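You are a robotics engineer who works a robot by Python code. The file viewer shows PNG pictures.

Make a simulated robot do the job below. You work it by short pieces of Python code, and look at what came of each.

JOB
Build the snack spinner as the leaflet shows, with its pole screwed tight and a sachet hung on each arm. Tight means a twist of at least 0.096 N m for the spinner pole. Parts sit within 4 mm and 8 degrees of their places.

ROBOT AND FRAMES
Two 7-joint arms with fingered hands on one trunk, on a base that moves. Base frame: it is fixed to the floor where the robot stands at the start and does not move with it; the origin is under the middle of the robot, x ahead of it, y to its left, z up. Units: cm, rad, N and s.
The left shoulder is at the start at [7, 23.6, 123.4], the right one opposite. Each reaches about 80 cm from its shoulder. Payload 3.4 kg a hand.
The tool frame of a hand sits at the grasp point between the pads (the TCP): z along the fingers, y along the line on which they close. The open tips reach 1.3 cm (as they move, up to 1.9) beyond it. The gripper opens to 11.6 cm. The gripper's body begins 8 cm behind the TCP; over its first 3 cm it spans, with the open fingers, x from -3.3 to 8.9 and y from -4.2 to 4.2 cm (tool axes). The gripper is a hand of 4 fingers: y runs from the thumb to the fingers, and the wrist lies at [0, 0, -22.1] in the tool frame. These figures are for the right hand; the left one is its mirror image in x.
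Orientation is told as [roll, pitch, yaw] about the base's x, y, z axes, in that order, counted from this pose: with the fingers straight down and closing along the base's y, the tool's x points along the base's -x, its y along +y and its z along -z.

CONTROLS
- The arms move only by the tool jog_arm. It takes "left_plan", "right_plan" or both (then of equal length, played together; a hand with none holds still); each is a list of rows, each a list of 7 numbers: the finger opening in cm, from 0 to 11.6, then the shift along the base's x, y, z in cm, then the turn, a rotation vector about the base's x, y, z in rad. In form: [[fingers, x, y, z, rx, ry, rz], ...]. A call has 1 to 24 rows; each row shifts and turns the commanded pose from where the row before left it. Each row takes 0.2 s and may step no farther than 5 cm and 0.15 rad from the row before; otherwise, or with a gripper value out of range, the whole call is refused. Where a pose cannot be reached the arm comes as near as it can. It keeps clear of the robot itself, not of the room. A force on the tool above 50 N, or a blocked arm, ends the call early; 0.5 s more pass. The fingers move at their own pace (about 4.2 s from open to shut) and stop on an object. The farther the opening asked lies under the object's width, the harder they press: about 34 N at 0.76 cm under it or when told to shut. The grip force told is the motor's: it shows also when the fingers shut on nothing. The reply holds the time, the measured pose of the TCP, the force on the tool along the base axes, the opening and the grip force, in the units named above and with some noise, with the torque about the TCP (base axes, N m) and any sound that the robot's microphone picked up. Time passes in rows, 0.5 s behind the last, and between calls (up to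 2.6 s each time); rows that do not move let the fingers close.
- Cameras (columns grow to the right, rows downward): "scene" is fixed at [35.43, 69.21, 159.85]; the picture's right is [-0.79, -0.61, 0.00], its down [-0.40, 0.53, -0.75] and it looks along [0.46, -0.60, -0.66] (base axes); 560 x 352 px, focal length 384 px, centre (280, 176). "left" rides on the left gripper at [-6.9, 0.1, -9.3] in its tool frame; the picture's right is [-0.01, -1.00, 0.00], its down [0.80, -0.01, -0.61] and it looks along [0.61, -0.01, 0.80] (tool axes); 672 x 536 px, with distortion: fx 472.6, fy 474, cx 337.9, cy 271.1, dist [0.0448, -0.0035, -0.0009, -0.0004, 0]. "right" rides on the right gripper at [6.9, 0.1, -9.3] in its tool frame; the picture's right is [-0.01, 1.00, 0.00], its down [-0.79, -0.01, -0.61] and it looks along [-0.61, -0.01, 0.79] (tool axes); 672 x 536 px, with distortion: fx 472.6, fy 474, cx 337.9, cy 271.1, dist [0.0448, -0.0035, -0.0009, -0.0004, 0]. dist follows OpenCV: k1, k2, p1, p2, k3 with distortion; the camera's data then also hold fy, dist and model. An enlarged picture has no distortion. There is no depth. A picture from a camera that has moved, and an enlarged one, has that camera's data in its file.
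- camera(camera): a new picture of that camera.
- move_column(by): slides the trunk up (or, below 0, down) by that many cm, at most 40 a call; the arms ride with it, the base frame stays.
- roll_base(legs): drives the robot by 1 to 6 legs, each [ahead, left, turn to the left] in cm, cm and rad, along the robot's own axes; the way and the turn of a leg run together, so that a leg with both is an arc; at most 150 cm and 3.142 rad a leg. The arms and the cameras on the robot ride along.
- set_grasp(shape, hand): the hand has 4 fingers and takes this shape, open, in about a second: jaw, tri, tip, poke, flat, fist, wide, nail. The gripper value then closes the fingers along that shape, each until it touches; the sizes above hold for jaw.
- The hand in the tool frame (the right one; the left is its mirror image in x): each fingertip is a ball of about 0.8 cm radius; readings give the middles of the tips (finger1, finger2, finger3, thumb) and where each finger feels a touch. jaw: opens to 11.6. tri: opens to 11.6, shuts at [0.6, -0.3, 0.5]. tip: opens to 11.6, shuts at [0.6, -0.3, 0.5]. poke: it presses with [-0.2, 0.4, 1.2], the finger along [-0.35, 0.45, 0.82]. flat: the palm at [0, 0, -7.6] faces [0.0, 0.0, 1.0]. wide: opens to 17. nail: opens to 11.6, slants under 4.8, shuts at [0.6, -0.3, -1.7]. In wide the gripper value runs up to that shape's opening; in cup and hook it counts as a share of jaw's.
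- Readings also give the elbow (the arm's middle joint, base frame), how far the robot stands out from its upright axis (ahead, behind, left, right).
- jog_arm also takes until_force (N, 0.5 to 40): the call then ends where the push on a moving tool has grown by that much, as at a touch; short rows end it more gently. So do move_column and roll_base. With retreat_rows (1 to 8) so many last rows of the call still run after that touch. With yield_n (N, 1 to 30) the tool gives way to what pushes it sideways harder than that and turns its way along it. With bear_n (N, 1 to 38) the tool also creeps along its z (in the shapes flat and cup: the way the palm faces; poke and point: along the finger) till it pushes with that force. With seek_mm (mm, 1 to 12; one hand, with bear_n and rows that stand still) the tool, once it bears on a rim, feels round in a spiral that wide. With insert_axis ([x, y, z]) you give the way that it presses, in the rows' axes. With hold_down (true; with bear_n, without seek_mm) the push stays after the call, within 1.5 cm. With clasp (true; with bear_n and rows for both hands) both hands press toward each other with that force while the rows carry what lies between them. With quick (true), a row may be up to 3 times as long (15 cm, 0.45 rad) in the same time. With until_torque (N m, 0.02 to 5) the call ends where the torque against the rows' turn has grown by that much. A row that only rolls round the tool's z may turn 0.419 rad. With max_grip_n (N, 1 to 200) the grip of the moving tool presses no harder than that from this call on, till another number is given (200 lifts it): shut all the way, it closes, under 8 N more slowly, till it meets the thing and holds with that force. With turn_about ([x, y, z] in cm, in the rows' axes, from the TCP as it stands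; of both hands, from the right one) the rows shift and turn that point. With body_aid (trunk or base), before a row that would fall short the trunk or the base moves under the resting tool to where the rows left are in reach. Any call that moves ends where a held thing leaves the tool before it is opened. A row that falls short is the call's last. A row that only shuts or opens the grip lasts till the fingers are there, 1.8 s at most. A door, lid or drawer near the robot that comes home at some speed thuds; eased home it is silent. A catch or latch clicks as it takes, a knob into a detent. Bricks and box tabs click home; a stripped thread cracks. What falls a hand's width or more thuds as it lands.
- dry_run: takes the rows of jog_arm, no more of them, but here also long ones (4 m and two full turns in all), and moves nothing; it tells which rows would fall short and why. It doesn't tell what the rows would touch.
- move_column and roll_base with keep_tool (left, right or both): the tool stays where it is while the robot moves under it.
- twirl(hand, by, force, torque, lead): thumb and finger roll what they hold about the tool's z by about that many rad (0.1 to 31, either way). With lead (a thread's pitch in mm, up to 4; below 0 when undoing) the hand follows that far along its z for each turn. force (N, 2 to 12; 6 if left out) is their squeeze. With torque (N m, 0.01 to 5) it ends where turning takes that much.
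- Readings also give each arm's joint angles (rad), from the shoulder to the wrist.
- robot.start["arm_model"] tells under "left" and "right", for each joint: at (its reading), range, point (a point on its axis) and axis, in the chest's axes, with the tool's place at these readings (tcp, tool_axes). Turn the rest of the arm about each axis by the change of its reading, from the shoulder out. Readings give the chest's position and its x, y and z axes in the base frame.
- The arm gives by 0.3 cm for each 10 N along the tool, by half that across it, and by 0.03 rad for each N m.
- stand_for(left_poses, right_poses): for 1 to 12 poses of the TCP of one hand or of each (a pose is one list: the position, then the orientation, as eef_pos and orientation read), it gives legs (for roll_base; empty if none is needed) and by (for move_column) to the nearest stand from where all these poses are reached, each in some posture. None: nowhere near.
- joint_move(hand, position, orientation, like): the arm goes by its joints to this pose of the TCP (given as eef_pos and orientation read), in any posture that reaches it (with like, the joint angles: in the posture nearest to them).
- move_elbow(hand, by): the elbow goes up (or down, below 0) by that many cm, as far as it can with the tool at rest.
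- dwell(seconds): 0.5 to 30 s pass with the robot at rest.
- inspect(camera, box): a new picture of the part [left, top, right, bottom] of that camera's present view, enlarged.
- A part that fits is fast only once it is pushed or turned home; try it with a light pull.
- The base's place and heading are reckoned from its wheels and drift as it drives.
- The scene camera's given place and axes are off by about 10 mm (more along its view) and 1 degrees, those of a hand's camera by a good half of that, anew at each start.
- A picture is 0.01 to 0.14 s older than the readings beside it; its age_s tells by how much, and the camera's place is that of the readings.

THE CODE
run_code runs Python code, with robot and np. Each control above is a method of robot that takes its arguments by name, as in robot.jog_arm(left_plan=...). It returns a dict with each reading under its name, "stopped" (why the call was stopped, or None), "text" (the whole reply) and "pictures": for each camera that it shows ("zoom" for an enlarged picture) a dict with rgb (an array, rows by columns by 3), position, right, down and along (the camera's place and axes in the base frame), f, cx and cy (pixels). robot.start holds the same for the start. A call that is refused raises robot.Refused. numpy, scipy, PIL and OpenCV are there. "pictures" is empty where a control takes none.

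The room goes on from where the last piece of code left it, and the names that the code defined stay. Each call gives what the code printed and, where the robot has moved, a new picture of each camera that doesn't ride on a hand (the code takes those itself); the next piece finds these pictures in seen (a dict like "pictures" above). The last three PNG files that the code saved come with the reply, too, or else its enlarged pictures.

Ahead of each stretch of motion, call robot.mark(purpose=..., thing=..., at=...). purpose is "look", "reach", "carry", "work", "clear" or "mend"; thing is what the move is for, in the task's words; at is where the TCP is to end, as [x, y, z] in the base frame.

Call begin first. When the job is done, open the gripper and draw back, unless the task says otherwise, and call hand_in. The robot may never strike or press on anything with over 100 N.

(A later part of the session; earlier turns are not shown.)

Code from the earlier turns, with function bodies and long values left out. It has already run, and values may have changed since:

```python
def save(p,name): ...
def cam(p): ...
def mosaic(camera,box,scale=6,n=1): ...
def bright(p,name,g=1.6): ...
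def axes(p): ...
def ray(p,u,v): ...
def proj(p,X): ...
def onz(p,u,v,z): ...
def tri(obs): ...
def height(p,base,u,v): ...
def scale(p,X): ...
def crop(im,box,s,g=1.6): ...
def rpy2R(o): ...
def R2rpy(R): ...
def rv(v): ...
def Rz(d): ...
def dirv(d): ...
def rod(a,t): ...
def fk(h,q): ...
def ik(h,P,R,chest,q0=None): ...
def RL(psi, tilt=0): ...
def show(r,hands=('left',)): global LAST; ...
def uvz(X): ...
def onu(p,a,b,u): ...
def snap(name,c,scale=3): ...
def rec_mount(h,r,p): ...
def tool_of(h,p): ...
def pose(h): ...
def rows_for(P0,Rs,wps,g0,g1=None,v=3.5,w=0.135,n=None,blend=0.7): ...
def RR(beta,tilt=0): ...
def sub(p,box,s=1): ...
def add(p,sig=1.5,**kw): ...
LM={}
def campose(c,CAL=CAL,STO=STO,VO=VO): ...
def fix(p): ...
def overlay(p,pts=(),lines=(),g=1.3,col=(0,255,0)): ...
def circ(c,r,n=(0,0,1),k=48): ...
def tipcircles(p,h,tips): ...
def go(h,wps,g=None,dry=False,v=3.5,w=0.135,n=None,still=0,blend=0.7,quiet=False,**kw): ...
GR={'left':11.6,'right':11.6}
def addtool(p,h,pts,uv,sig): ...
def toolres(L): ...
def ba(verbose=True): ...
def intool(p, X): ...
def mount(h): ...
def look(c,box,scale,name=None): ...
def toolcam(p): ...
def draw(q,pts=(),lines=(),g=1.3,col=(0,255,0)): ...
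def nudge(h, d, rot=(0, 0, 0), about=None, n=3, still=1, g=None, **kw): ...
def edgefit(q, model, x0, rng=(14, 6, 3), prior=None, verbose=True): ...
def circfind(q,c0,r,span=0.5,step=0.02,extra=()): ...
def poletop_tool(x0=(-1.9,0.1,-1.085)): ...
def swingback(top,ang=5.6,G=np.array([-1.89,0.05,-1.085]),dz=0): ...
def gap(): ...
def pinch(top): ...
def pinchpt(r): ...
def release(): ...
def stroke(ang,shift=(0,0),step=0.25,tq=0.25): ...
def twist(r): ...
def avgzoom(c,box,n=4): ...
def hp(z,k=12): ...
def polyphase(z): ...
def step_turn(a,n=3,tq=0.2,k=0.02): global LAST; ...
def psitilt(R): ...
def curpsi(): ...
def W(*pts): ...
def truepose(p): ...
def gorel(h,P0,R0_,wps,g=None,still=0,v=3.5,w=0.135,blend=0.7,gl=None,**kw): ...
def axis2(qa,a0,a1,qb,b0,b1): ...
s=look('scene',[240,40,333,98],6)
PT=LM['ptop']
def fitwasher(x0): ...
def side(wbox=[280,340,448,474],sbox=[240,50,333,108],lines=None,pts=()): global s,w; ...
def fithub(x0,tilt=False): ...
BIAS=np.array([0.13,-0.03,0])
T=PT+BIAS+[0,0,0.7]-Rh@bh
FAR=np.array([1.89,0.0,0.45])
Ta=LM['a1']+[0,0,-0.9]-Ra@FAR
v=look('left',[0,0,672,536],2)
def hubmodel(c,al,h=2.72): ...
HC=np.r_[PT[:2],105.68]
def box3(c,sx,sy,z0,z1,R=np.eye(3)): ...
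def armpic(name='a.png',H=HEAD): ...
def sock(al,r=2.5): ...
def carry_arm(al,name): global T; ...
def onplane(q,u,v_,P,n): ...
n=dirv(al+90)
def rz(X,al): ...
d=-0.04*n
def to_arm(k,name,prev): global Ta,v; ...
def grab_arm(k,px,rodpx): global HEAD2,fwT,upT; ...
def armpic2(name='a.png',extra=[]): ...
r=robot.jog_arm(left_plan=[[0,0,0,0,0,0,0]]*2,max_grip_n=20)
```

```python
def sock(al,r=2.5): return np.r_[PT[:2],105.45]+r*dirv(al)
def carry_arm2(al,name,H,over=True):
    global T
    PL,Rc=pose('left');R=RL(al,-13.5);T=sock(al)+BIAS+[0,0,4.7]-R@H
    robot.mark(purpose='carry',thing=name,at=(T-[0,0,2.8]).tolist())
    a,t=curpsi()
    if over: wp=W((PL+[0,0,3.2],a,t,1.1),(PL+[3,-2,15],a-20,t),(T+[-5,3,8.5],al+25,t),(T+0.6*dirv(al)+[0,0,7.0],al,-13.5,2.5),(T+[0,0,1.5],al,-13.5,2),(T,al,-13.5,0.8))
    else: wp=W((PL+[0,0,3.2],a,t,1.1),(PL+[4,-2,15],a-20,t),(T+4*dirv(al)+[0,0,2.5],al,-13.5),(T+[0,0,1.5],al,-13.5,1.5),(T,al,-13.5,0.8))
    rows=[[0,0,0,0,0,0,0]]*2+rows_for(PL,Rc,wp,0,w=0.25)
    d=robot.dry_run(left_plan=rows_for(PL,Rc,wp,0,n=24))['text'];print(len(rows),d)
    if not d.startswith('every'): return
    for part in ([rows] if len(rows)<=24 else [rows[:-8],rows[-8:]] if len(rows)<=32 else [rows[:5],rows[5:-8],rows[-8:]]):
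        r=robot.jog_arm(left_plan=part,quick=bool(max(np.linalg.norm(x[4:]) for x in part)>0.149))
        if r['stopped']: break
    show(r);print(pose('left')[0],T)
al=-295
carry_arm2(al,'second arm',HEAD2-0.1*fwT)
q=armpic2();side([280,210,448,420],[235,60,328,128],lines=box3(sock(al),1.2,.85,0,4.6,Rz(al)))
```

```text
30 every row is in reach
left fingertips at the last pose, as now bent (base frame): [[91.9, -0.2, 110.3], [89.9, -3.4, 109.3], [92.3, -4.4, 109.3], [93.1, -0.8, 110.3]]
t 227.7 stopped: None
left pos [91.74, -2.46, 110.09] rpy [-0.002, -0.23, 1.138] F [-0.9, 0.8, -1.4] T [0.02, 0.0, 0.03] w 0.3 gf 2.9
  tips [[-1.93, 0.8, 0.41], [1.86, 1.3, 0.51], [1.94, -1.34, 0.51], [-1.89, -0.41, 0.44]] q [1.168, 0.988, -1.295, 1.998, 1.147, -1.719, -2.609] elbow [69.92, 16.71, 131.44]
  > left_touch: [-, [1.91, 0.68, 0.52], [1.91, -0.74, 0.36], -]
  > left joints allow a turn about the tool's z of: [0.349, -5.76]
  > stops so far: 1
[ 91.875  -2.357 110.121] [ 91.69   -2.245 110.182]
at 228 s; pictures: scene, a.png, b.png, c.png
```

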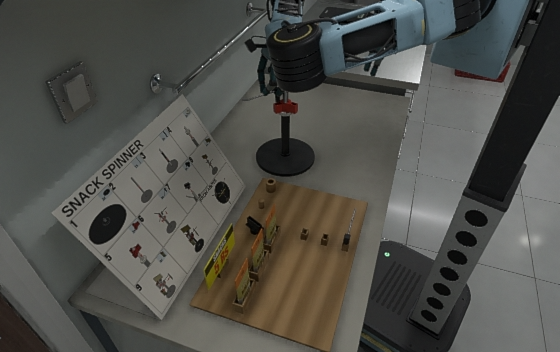

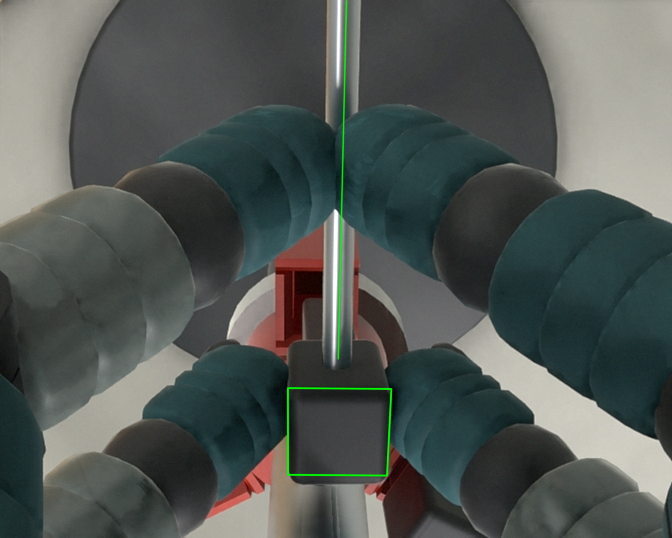

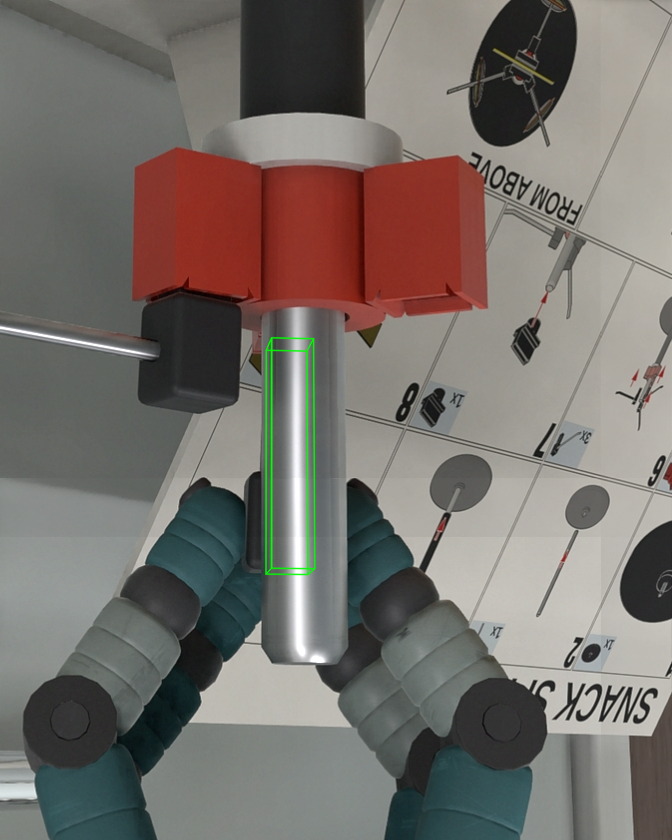

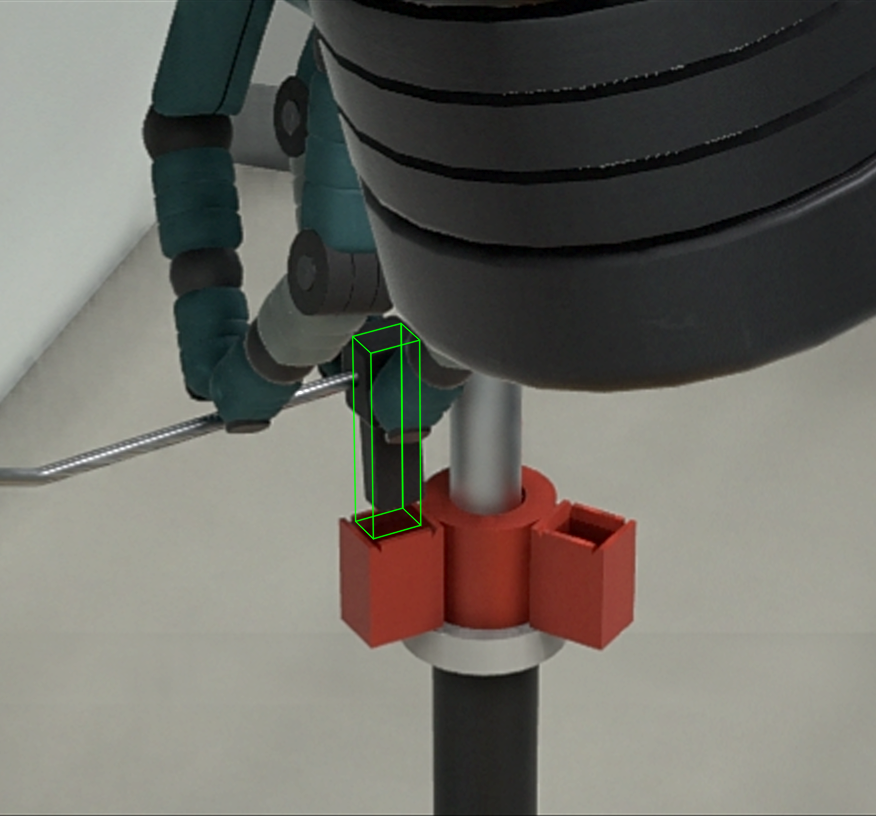

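```python
n=dirv(al+90);fs=fix(s)
a_=onplane(fs,357,377,PT-0.25*n,n);b_=onplane(fs,42,476,PT-0.25*n,n);th=np.arctan2(a_[2]-b_[2],np.linalg.norm((a_-b_)[:2]));print(rz(a_,al),rz(b_,al),np.degrees(th))
PL,Rc=pose('left');pegT=HEAD2-4.1*upT
r=nudge('left',0.14*dirv(al)+0.08*n+[0,0,-0.3],-0.04*dirv(al)-np.clip(th,-.05,.05)*n,about=Rc@pegT,n=3,still=1,max_grip_n=20)
q=armpic2();side([280,210,448,344],[235,70,328,128],lines=box3(sock(al),1.2,.85,0,4.6,Rz(al)))
```

```text
[  3.09  -0.25 109.13] [ 10.68  -0.25 108.81] 2.43127306278953
t 228.7 stopped: None
left pos [91.49, -2.39, 110.0] rpy [-0.042, -0.27, 1.15] F [-0.4, 0.3, -0.7] T [0.0, -0.01, 0.03] w 0.3 gf 3.0
  tips [[-1.93, 0.8, 0.41], [1.86, 1.3, 0.51], [1.94, -1.34, 0.51], [-1.89, -0.41, 0.44]] q [1.157, 1.009, -1.307, 2.054, 1.086, -1.705, -2.567] elbow [69.4, 17.11, 131.51]
  > left_touch: [-, [1.9, 0.71, 0.53], [1.91, -0.74, 0.36], -]
  > left joints allow a turn about the tool's z of: [0.349, -5.76]
  > stops so far: 1
  now [ 91.557  -2.205 109.904]
at 229 s; pictures: scene, a.png, b.png, c.png
```

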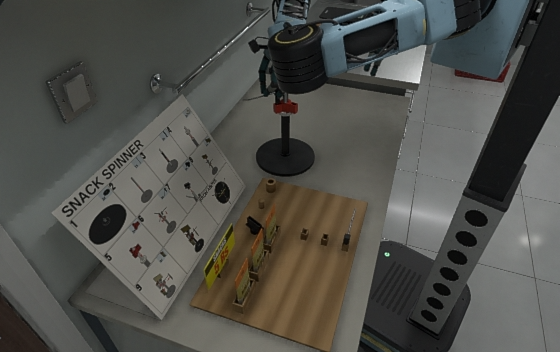

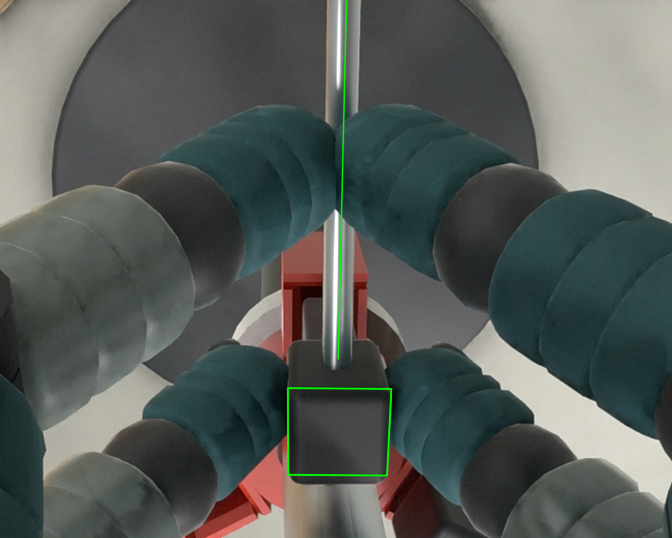

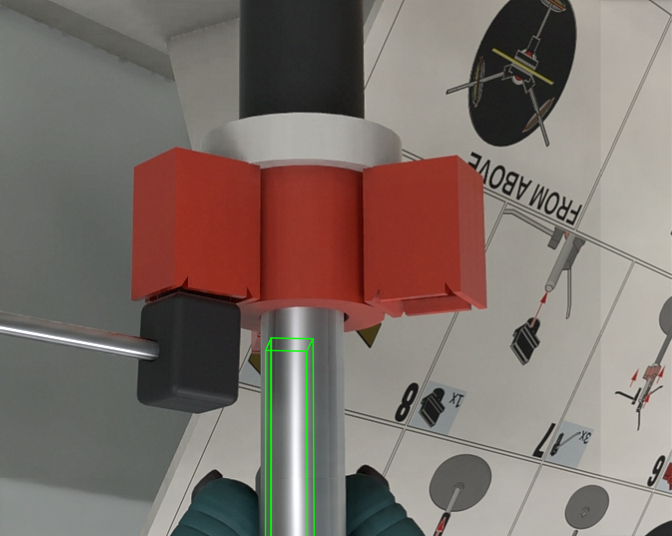

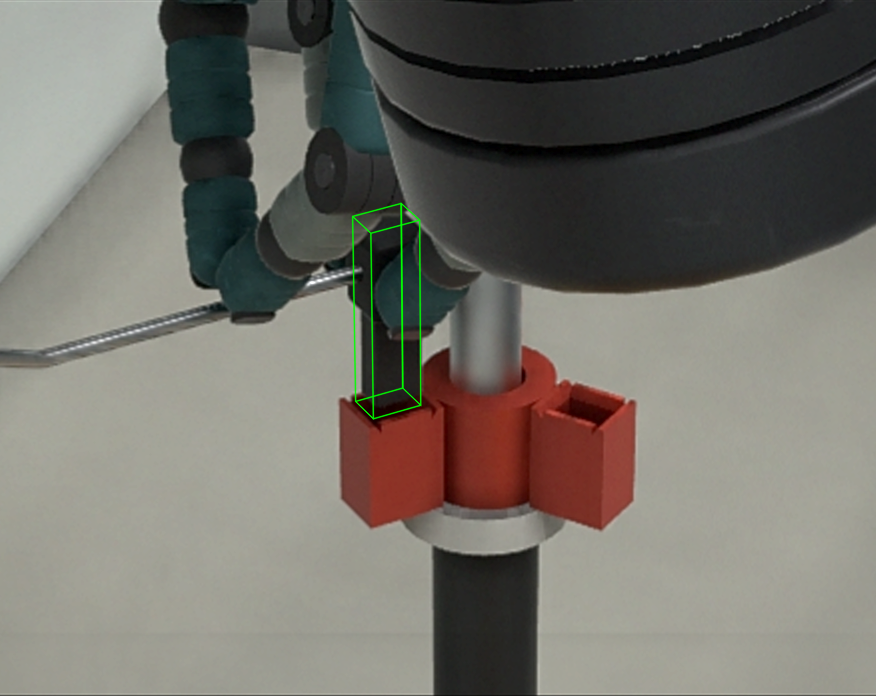

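```python
r=robot.jog_arm(left_plan=[[0,0,0,-0.2,0,0,0]]+[[0,0,0,-0.3,0,0,0]]*7+[[0,0,0,-0.12,0,0,0]]*6,until_force=4);show(r);print(pose('left')[0])
q=armpic2();side([280,210,448,344],[235,70,328,128],lines=[])
```

```text
t 231.8 stopped: stopped in row 13 (left hand): the force on the tool changed by as much as was asked; the commanded pose now lies on the row's line, as far along as the tool got
left pos [91.51, -2.26, 107.48] rpy [-0.041, -0.27, 1.149] F [0.4, 0.3, 1.4] T [-0.03, 0.0, 0.0] w 0.34 gf 2.4
  tips [[-1.93, 0.8, 0.41], [1.86, 1.3, 0.51], [1.95, -1.29, 0.45], [-1.89, -0.41, 0.44]] q [1.115, 1.002, -1.337, 2.03, 1.035, -1.653, -2.566] elbow [69.41, 17.01, 130.57]
  > left_touch: [-, [1.92, 0.75, 0.5], [1.79, -0.68, 0.41], -]
  > left joints allow a turn about the tool's z of: [0.524, -5.934]
  > stops so far: 1
  > stopped in row 13 (left hand): the force on the tool changed by as much as was asked; the commanded pose now lies on the row's line, as far along as the tool got
[ 91.645  -2.217 107.403]
at 232 s; pictures: scene, a.png, b.png, c.png
```

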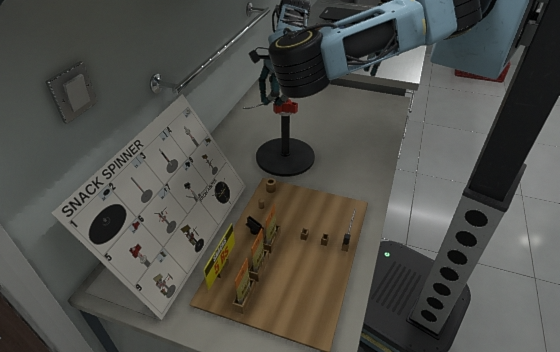

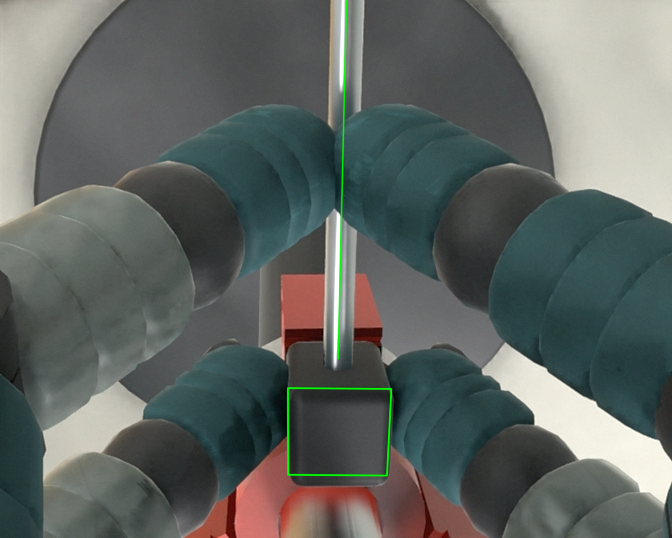

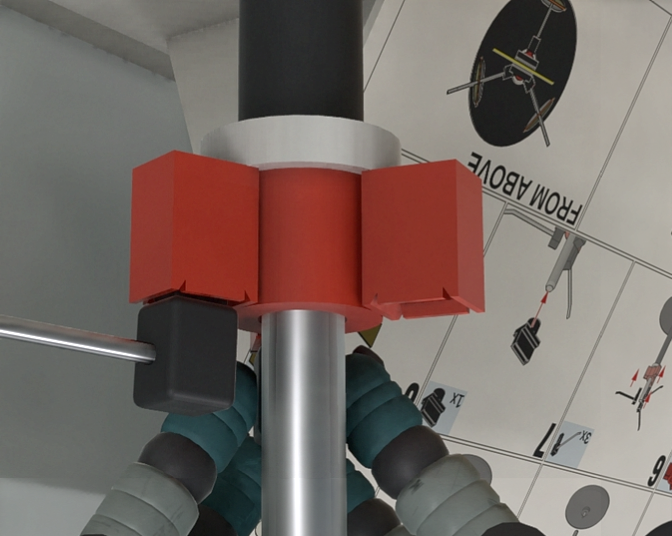

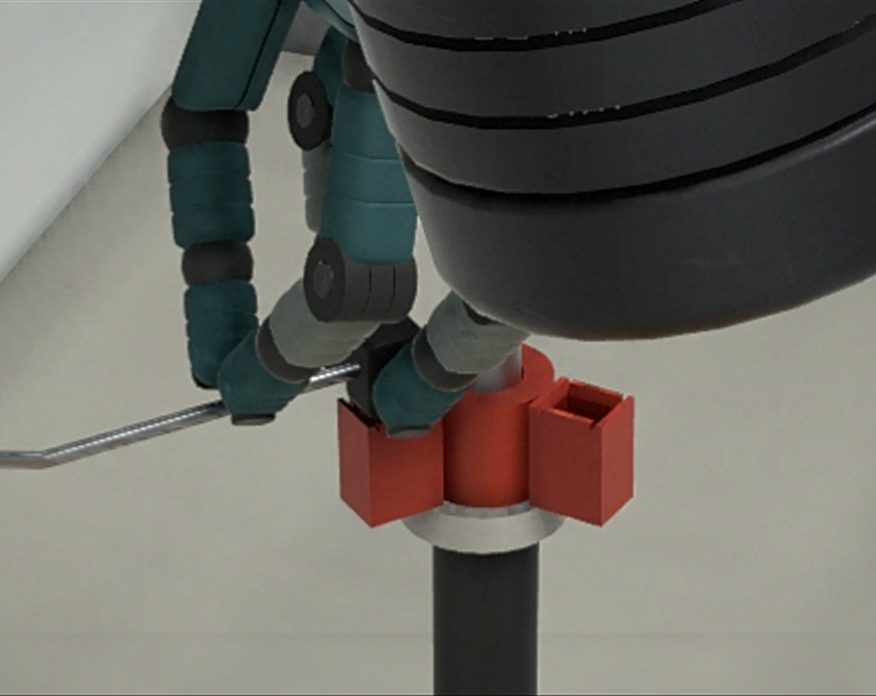

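```python
def run(wp,g=None,gl=None,w=0.25,v=3.5,pre=0):
    PL,Rc=pose('left');g=GR['left'] if g is None else g
    rows=[[g,0,0,0,0,0,0]]*pre+rows_for(PL,Rc,wp,g,w=w,v=v)
    if gl:
        for x in rows[:gl[1]]: x[0]=gl[0]
    d=robot.dry_run(left_plan=rows if len(rows)<=24 else rows_for(PL,Rc,wp,g,n=24,w=w,v=v))['text'];print(len(rows),d)
    if not d.startswith('every'): return None
    GR['left']=g
    for part in ([rows] if len(rows)<=24 else [rows[:-8],rows[-8:]] if len(rows)<=32 else [rows[:24],rows[24:]]):
        r=robot.jog_arm(left_plan=part,quick=bool(max(np.linalg.norm(x[4:]) for x in part)>0.149))
        if r['stopped']: break
    show(r);print(pose('left')[0],wp[-1][0]);return r
def letgo(g,thing,at):
    robot.mark(purpose='clear',thing=thing,at=[float(x) for x in at])
    r=robot.jog_arm(left_plan=[[g,0,0,0,0,0,0]]);GR['left']=g;show(r);return pose('left')
PL,Rc=letgo(2.6,'second arm',[91.7,-2,116]);a,t=curpsi()
Ra=RL(-72.8,-12);Ta=LM['a3']+[0,0,-0.8]-Ra@FAR
robot.mark(purpose='reach',thing='third arm',at=Ta.tolist())
r=run(W((PL+[0,0,8.5]+0.4*dirv(a),a,t,2),([74,9,110],-170,-12),(Ta+[2,0,8],-85,-12),(Ta+[0,0,3.5],-72.8,-12,2)))
if r:
    v=look('left',[182,0,518,400],2);overlay(v,pts=[LM['a3']]).save('a.png')
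    side([280,210,448,344],[230,70,323,128],lines=hubmodel(HC-[0,0,.25],185))
```

```text
t 232.7 stopped: None
left pos [91.5, -2.25, 107.46] rpy [-0.041, -0.27, 1.149] F [-0.5, 0.1, -0.2] T [0.02, 0.03, 0.01] w 2.55 gf 0.1
  tips [[-1.88, 2.09, 0.47], [1.93, 1.99, 0.39], [1.9, -2.03, 0.39], [-1.85, -2.07, 0.46]] q [1.115, 1.002, -1.337, 2.03, 1.035, -1.653, -2.566] elbow [69.41, 17.01, 130.57]
  > left_mean force: [-0.16, -0.03, 0.64]
  > right_mean force: [-0.38, -0.17, -0.14]
  > left joints allow a turn about the tool's z of: [0.524, -5.934]
  > stops so far: 1
23 every row is in reach
left fingertips at the last pose, as now bent (base frame): [[60.9, 10.4, 94.4], [59.8, 14.0, 93.7], [55.8, 12.8, 93.7], [56.9, 9.2, 94.4]]
t 237.8 stopped: None
left pos [58.31, 11.65, 94.54] rpy [-0.003, -0.214, -1.271] F [0.7, -0.6, 0.2] T [0.01, 0.0, 0.0] w 2.54 gf 0.0
  tips [[-1.88, 2.09, 0.47], [1.93, 1.99, 0.39], [1.9, -2.03, 0.39], [-1.85, -2.07, 0.46]] q [0.904, 2.091, -2.131, 2.26, 1.279, -0.396, 0.417] elbow [43.97, 20.36, 143.57]
  > left joints allow a turn about the tool's z of: [6.283, -2.793]
  > stops so far: 1
[58.215 11.617 94.442] [58.405 11.758 94.468]
at 238 s; pictures: scene, a.png, b.png, c.png
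```

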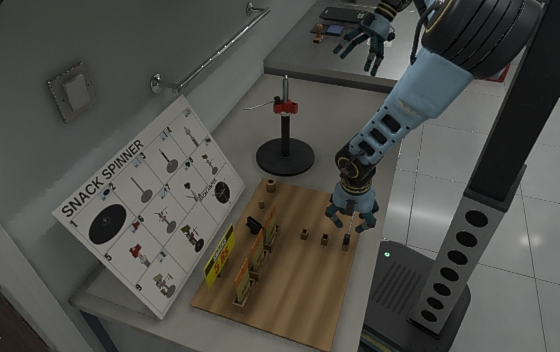

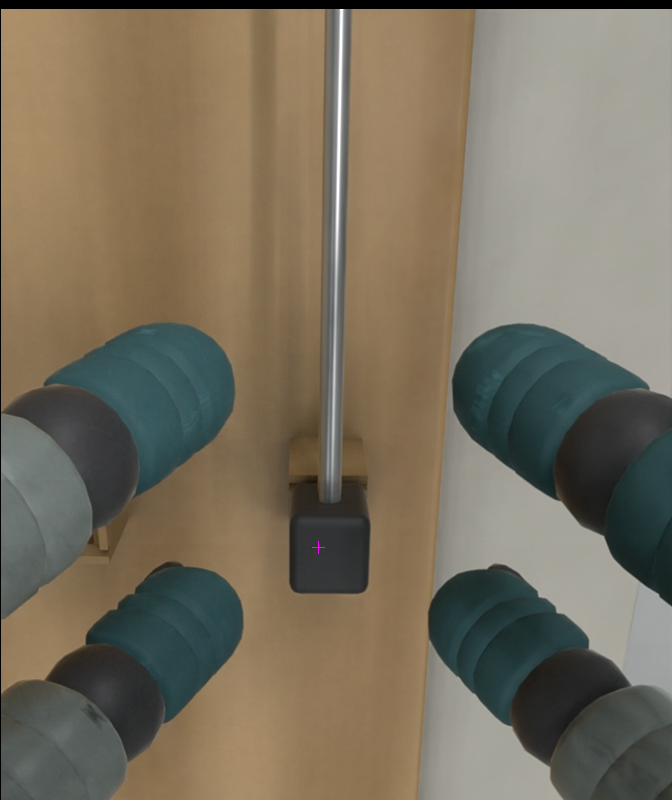

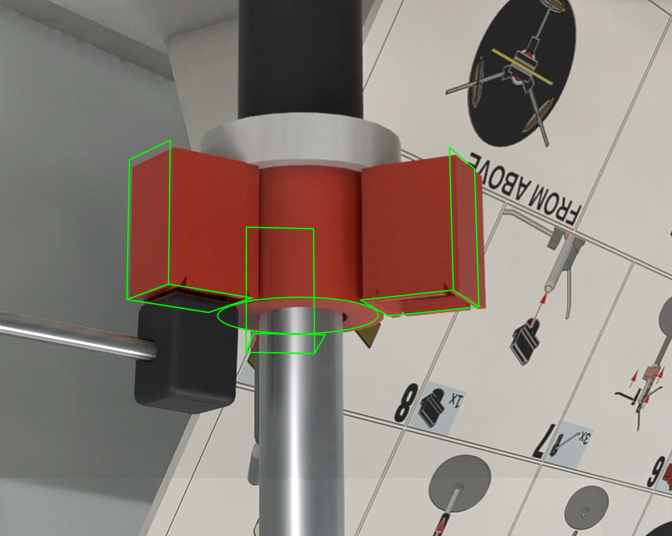

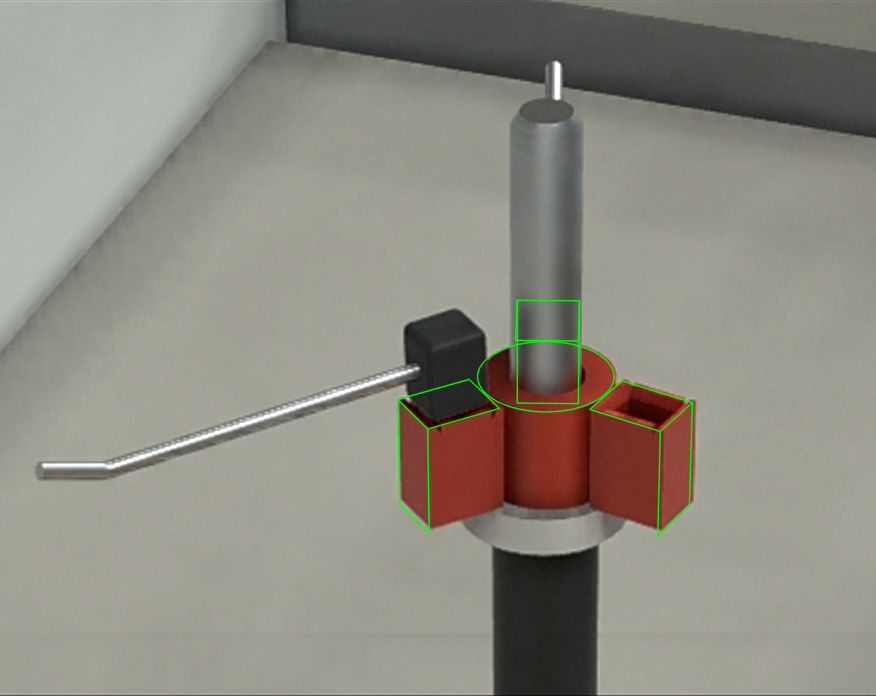

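```python
grab_arm('a3',(329.5,555),(339,12));q=armpic2('b.png')
```

```text
[2.541 0.241 3.033] [2.696 0.052 3.   ] scale 0.01699563708897715
yaw -0.0012112770223432325
t 239.3 stopped: None
left pos [58.12, 12.02, 90.97] rpy [-0.002, -0.214, -1.273] F [-0.3, 0.1, 0.1] T [-0.03, 0.04, 0.03] w 2.09 gf 0.0
  tips [[-1.98, 1.8, 0.43], [1.92, 1.85, 0.5], [1.93, -1.89, 0.42], [-1.83, -1.88, 0.48]] q [0.949, 1.951, -2.243, 2.143, 1.183, -0.311, 0.531] elbow [46.3, 21.66, 140.72]
  > left joints allow a turn about the tool's z of: [6.283, -2.967]
  > stops so far: 1
  now [58.182 12.04  90.901]
at 239 s; pictures: scene, b.png
```

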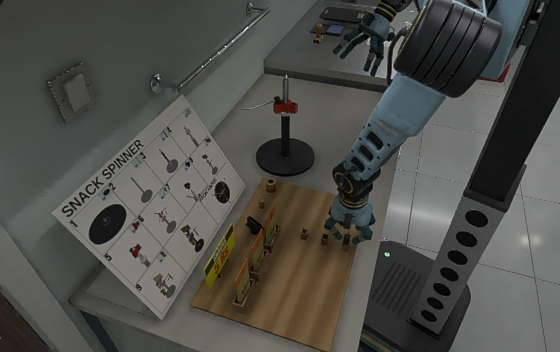

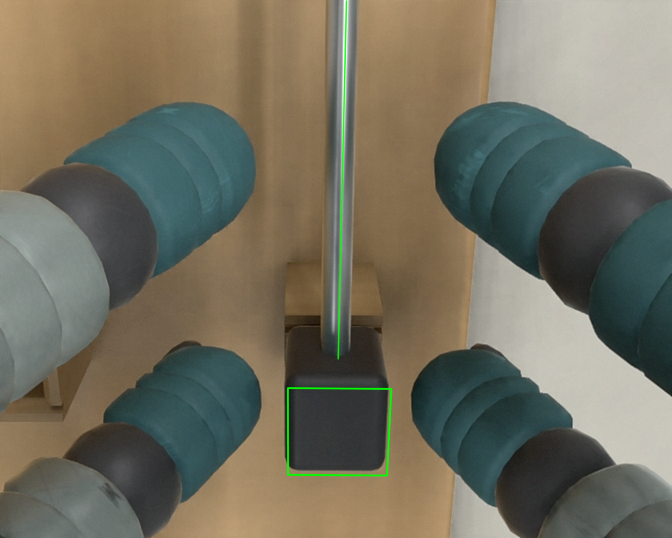

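```python
r=robot.jog_arm(left_plan=[[0,0,0,0,0,0,0]]*3,max_grip_n=20);GR['left']=0;show(r);pose('left');q=armpic2()
al=-175
if r['left_gripper_force']>2:
    PL,Rc=pose('left');R=RL(al,-15.5);H=HEAD2+0.08*fwT;T=sock(al)+BIAS*0.7+[0,0,4.55]-R@H;a,t=curpsi()
    robot.mark(purpose='carry',thing='third arm',at=(T-[0,0,2.8]).tolist())
    r=run(W((PL+[0,0,3.2],a,t,1.1),(PL+[8,-2,13],a-25,t),(T+4*dirv(al)+[0,1,2.5],al,-15.5),(T+[0,0,1.2],al,-15.5,1.5),(T,al,-15.5,0.8)),w=0.148)
    q=armpic2();side([280,210,480,420],[250,70,343,128],lines=box3(sock(al),1.2,.85,0,4.6,Rz(al)))
```

```text
t 240.8 stopped: None
left pos [58.1, 12.01, 90.98] rpy [-0.002, -0.214, -1.273] F [0.5, 0.0, -0.1] T [-0.03, 0.0, 0.0] w 0.11 gf 2.6
  tips [[-1.84, 0.85, 0.43], [1.89, 1.29, 0.52], [1.9, -1.32, 0.54], [-1.82, -0.51, 0.35]] q [0.949, 1.951, -2.243, 2.143, 1.182, -0.311, 0.531] elbow [46.3, 21.66, 140.72]
  > left_mean force: [-0.02, -0.26, 0.01]
  > left_touch: [-, [1.98, 0.76, 0.45], [1.9, -0.72, 0.39], -]
  > right_mean force: [0.14, -0.12, 0.09]
  > left joints allow a turn about the tool's z of: [6.283, -2.967]
  > stops so far: 1
22 every row is in reach
left fingertips at the last pose, as now bent (base frame): [[83.9, -7.6, 110.3], [87.6, -7.8, 109.2], [87.3, -5.2, 109.2], [83.8, -6.3, 110.3]]
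t 245.6 stopped: None
left pos [85.7, -6.64, 110.22] rpy [0.007, -0.273, -3.059] F [0.4, 0.1, -0.3] T [0.0, 0.0, -0.01] w 0.19 gf 3.0
  tips [[-1.84, 0.85, 0.43], [1.89, 1.29, 0.52], [1.9, -1.32, 0.54], [-1.82, -0.51, 0.35]] q [1.159, 0.963, -1.267, 1.911, 1.574, -1.751, -0.548] elbow [70.81, 16.36, 130.86]
  > left_touch: [-, [1.84, 0.78, 0.53], [1.9, -0.7, 0.5], -]
  > left joints allow a turn about the tool's z of: [2.443, -3.491]
  > stops so far: 1
[ 85.821  -6.667 110.277] [ 85.654  -6.547 110.085]
at 246 s; pictures: scene, a.png, b.png, c.png
```

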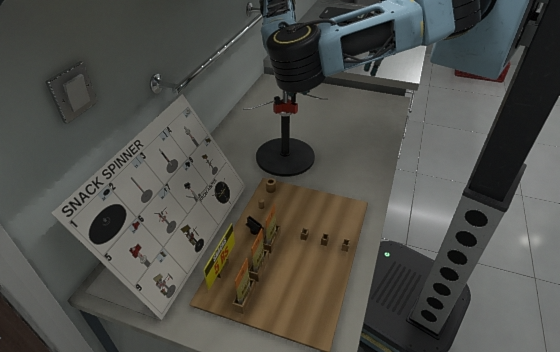

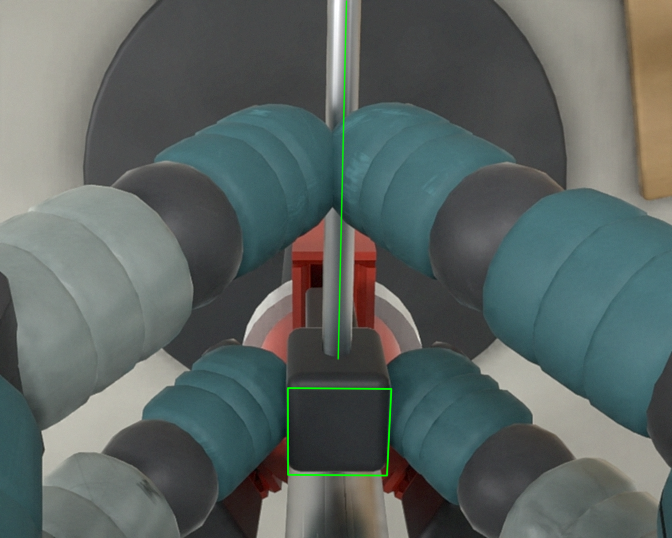

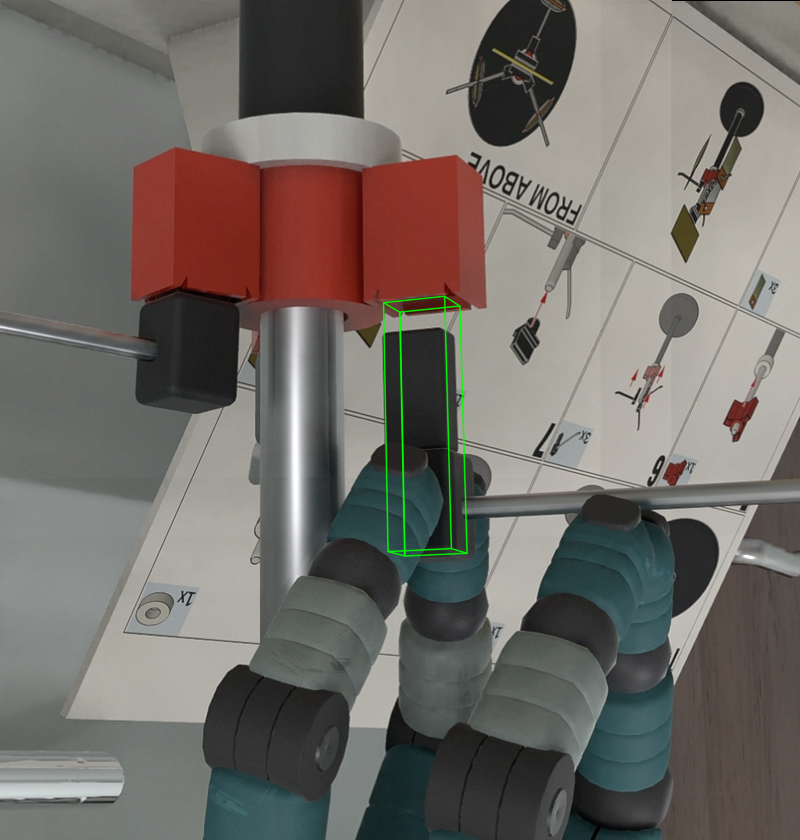

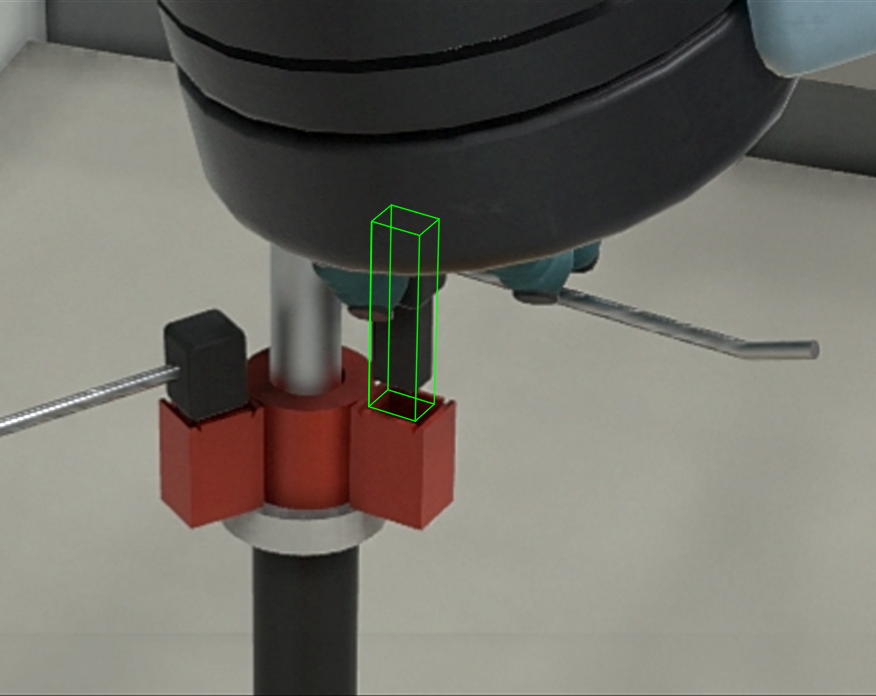

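```python
n=dirv(al+90);d=0.07*dirv(al)-0.09*n
r=robot.jog_arm(left_plan=[[0,d[0],d[1],-0.2,0,0,0]]+[[0,0,0,-0.3,0,0,0]]*8+[[0,0,0,-0.12,0,0,0]]*6,until_force=4);show(r);print(pose('left')[0])
q=armpic2();side([280,210,448,344],[250,70,343,128],lines=[])
```

```text
t 248.9 stopped: stopped in row 14 (left hand): the force on the tool changed by as much as was asked; the commanded pose now lies on the row's line, as far along as the tool got
left pos [85.67, -6.59, 107.39] rpy [0.007, -0.271, -3.058] F [-0.1, -0.3, 1.5] T [0.0, -0.01, -0.04] w 0.19 gf 3.1
  tips [[-1.84, 0.85, 0.43], [1.89, 1.29, 0.52], [1.9, -1.32, 0.54], [-1.82, -0.51, 0.35]] q [1.11, 0.958, -1.292, 1.888, 1.52, -1.695, -0.572] elbow [70.15, 16.35, 129.98]
  > left_touch: [-, [1.92, 0.72, 0.52], [1.91, -0.75, 0.47], -]
  > left joints allow a turn about the tool's z of: [2.443, -3.491]
  > stops so far: 1
  > stopped in row 14 (left hand): the force on the tool changed by as much as was asked; the commanded pose now lies on the row's line, as far along as the tool got
[ 85.701  -6.491 107.416]
at 249 s; pictures: scene, a.png, b.png, c.png
```

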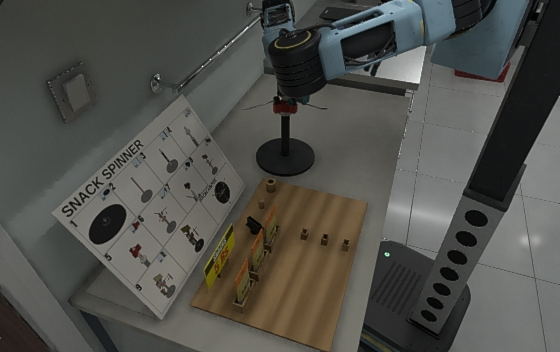

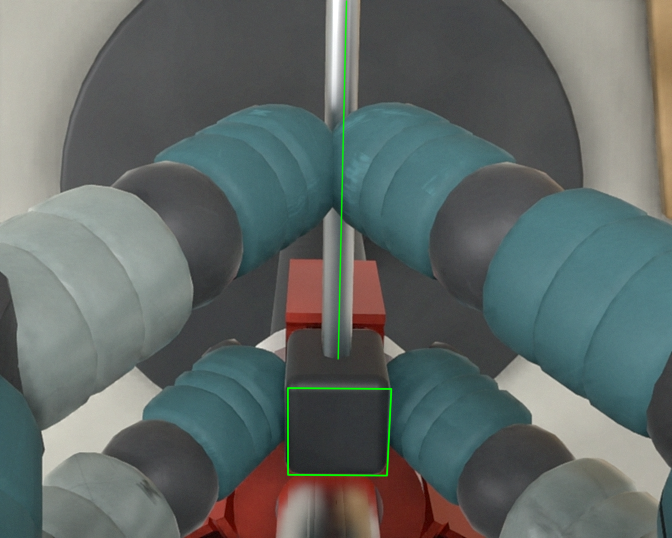

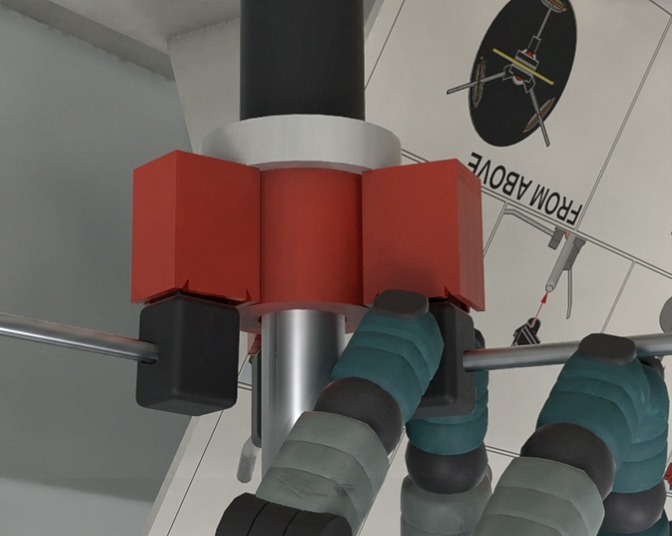

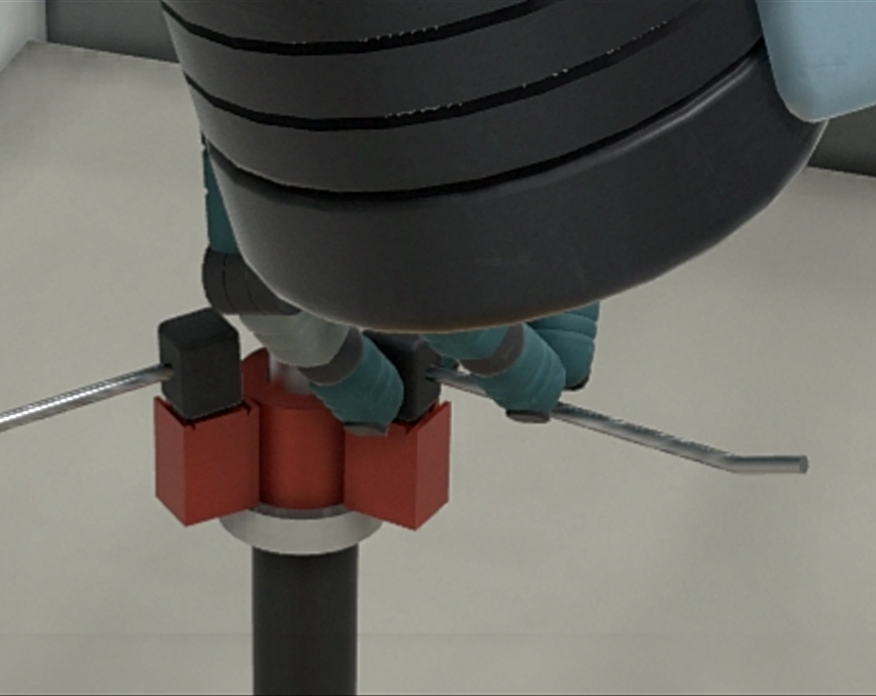

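```python
PL,Rc=letgo(2.6,'third arm',[85,-6,115]);a,t=curpsi()
cp=(LM['capA']+LM['capB'])/2;Tc=cp+[0,0,-0.3]
robot.mark(purpose='reach',thing='card holder',at=Tc.tolist())
r=run(W((PL+[0,0,7.5]+0.6*dirv(a),a,t,2),([79,12,112],-70,-4),(Tc+[0.5,0,10],-8,0),(Tc+[0,0,3.5],-8,0,2)))
if r:
    v=look('left',[100,100,600,536],2);overlay(v,pts=[LM['capA'],LM['capB'],LM['s1a'],LM['s1b']],g=2).save('a.png')
    side([170,210,560,400],[230,60,343,128],lines=[])
```

```text
t 249.9 stopped: None
left pos [85.7, -6.63, 107.34] rpy [0.007, -0.272, -3.058] F [-0.5, -0.1, 0.1] T [0.01, 0.0, 0.01] w 2.54 gf 0.0
  tips [[-1.92, 2.1, 0.59], [1.93, 2.06, 0.49], [1.88, -2.11, 0.49], [-1.89, -2.02, 0.55]] q [1.11, 0.956, -1.292, 1.887, 1.52, -1.695, -0.572] elbow [70.43, 15.85, 130.26]
  > left_mean force: [-0.23, -0.09, 0.4]
  > right_mean force: [-0.02, -0.02, -0.17]
  > left joints allow a turn about the tool's z of: [2.443, -3.491]
  > stops so far: 1
21 every row is in reach
left fingertips at the last pose, as now bent (base frame): [[80.2, 23.9, 93.4], [76.5, 24.4, 93.4], [75.9, 20.3, 93.4], [79.7, 19.7, 93.4]]
t 255.1 stopped: None
left pos [77.99, 22.14, 94.08] rpy [-0.002, 0.004, -0.135] F [-0.3, 0.0, -0.6] T [-0.02, -0.03, 0.03] w 2.58 gf 0.1
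  tips [[-1.89, 2.13, 0.39], [1.93, 2.06, 0.49], [1.88, -2.11, 0.49], [-1.89, -2.02, 0.55]] q [0.815, 1.616, -1.545, 1.735, 1.463, -0.848, 1.602] elbow [55.03, 22.95, 136.47]
  > left joints allow a turn about the tool's z of: [4.538, -1.396]
  > stops so far: 1
[78.06  22.051 94.05 ] [78.133 22.08  93.976]
at 255 s; pictures: scene, a.png, b.png, c.png
```

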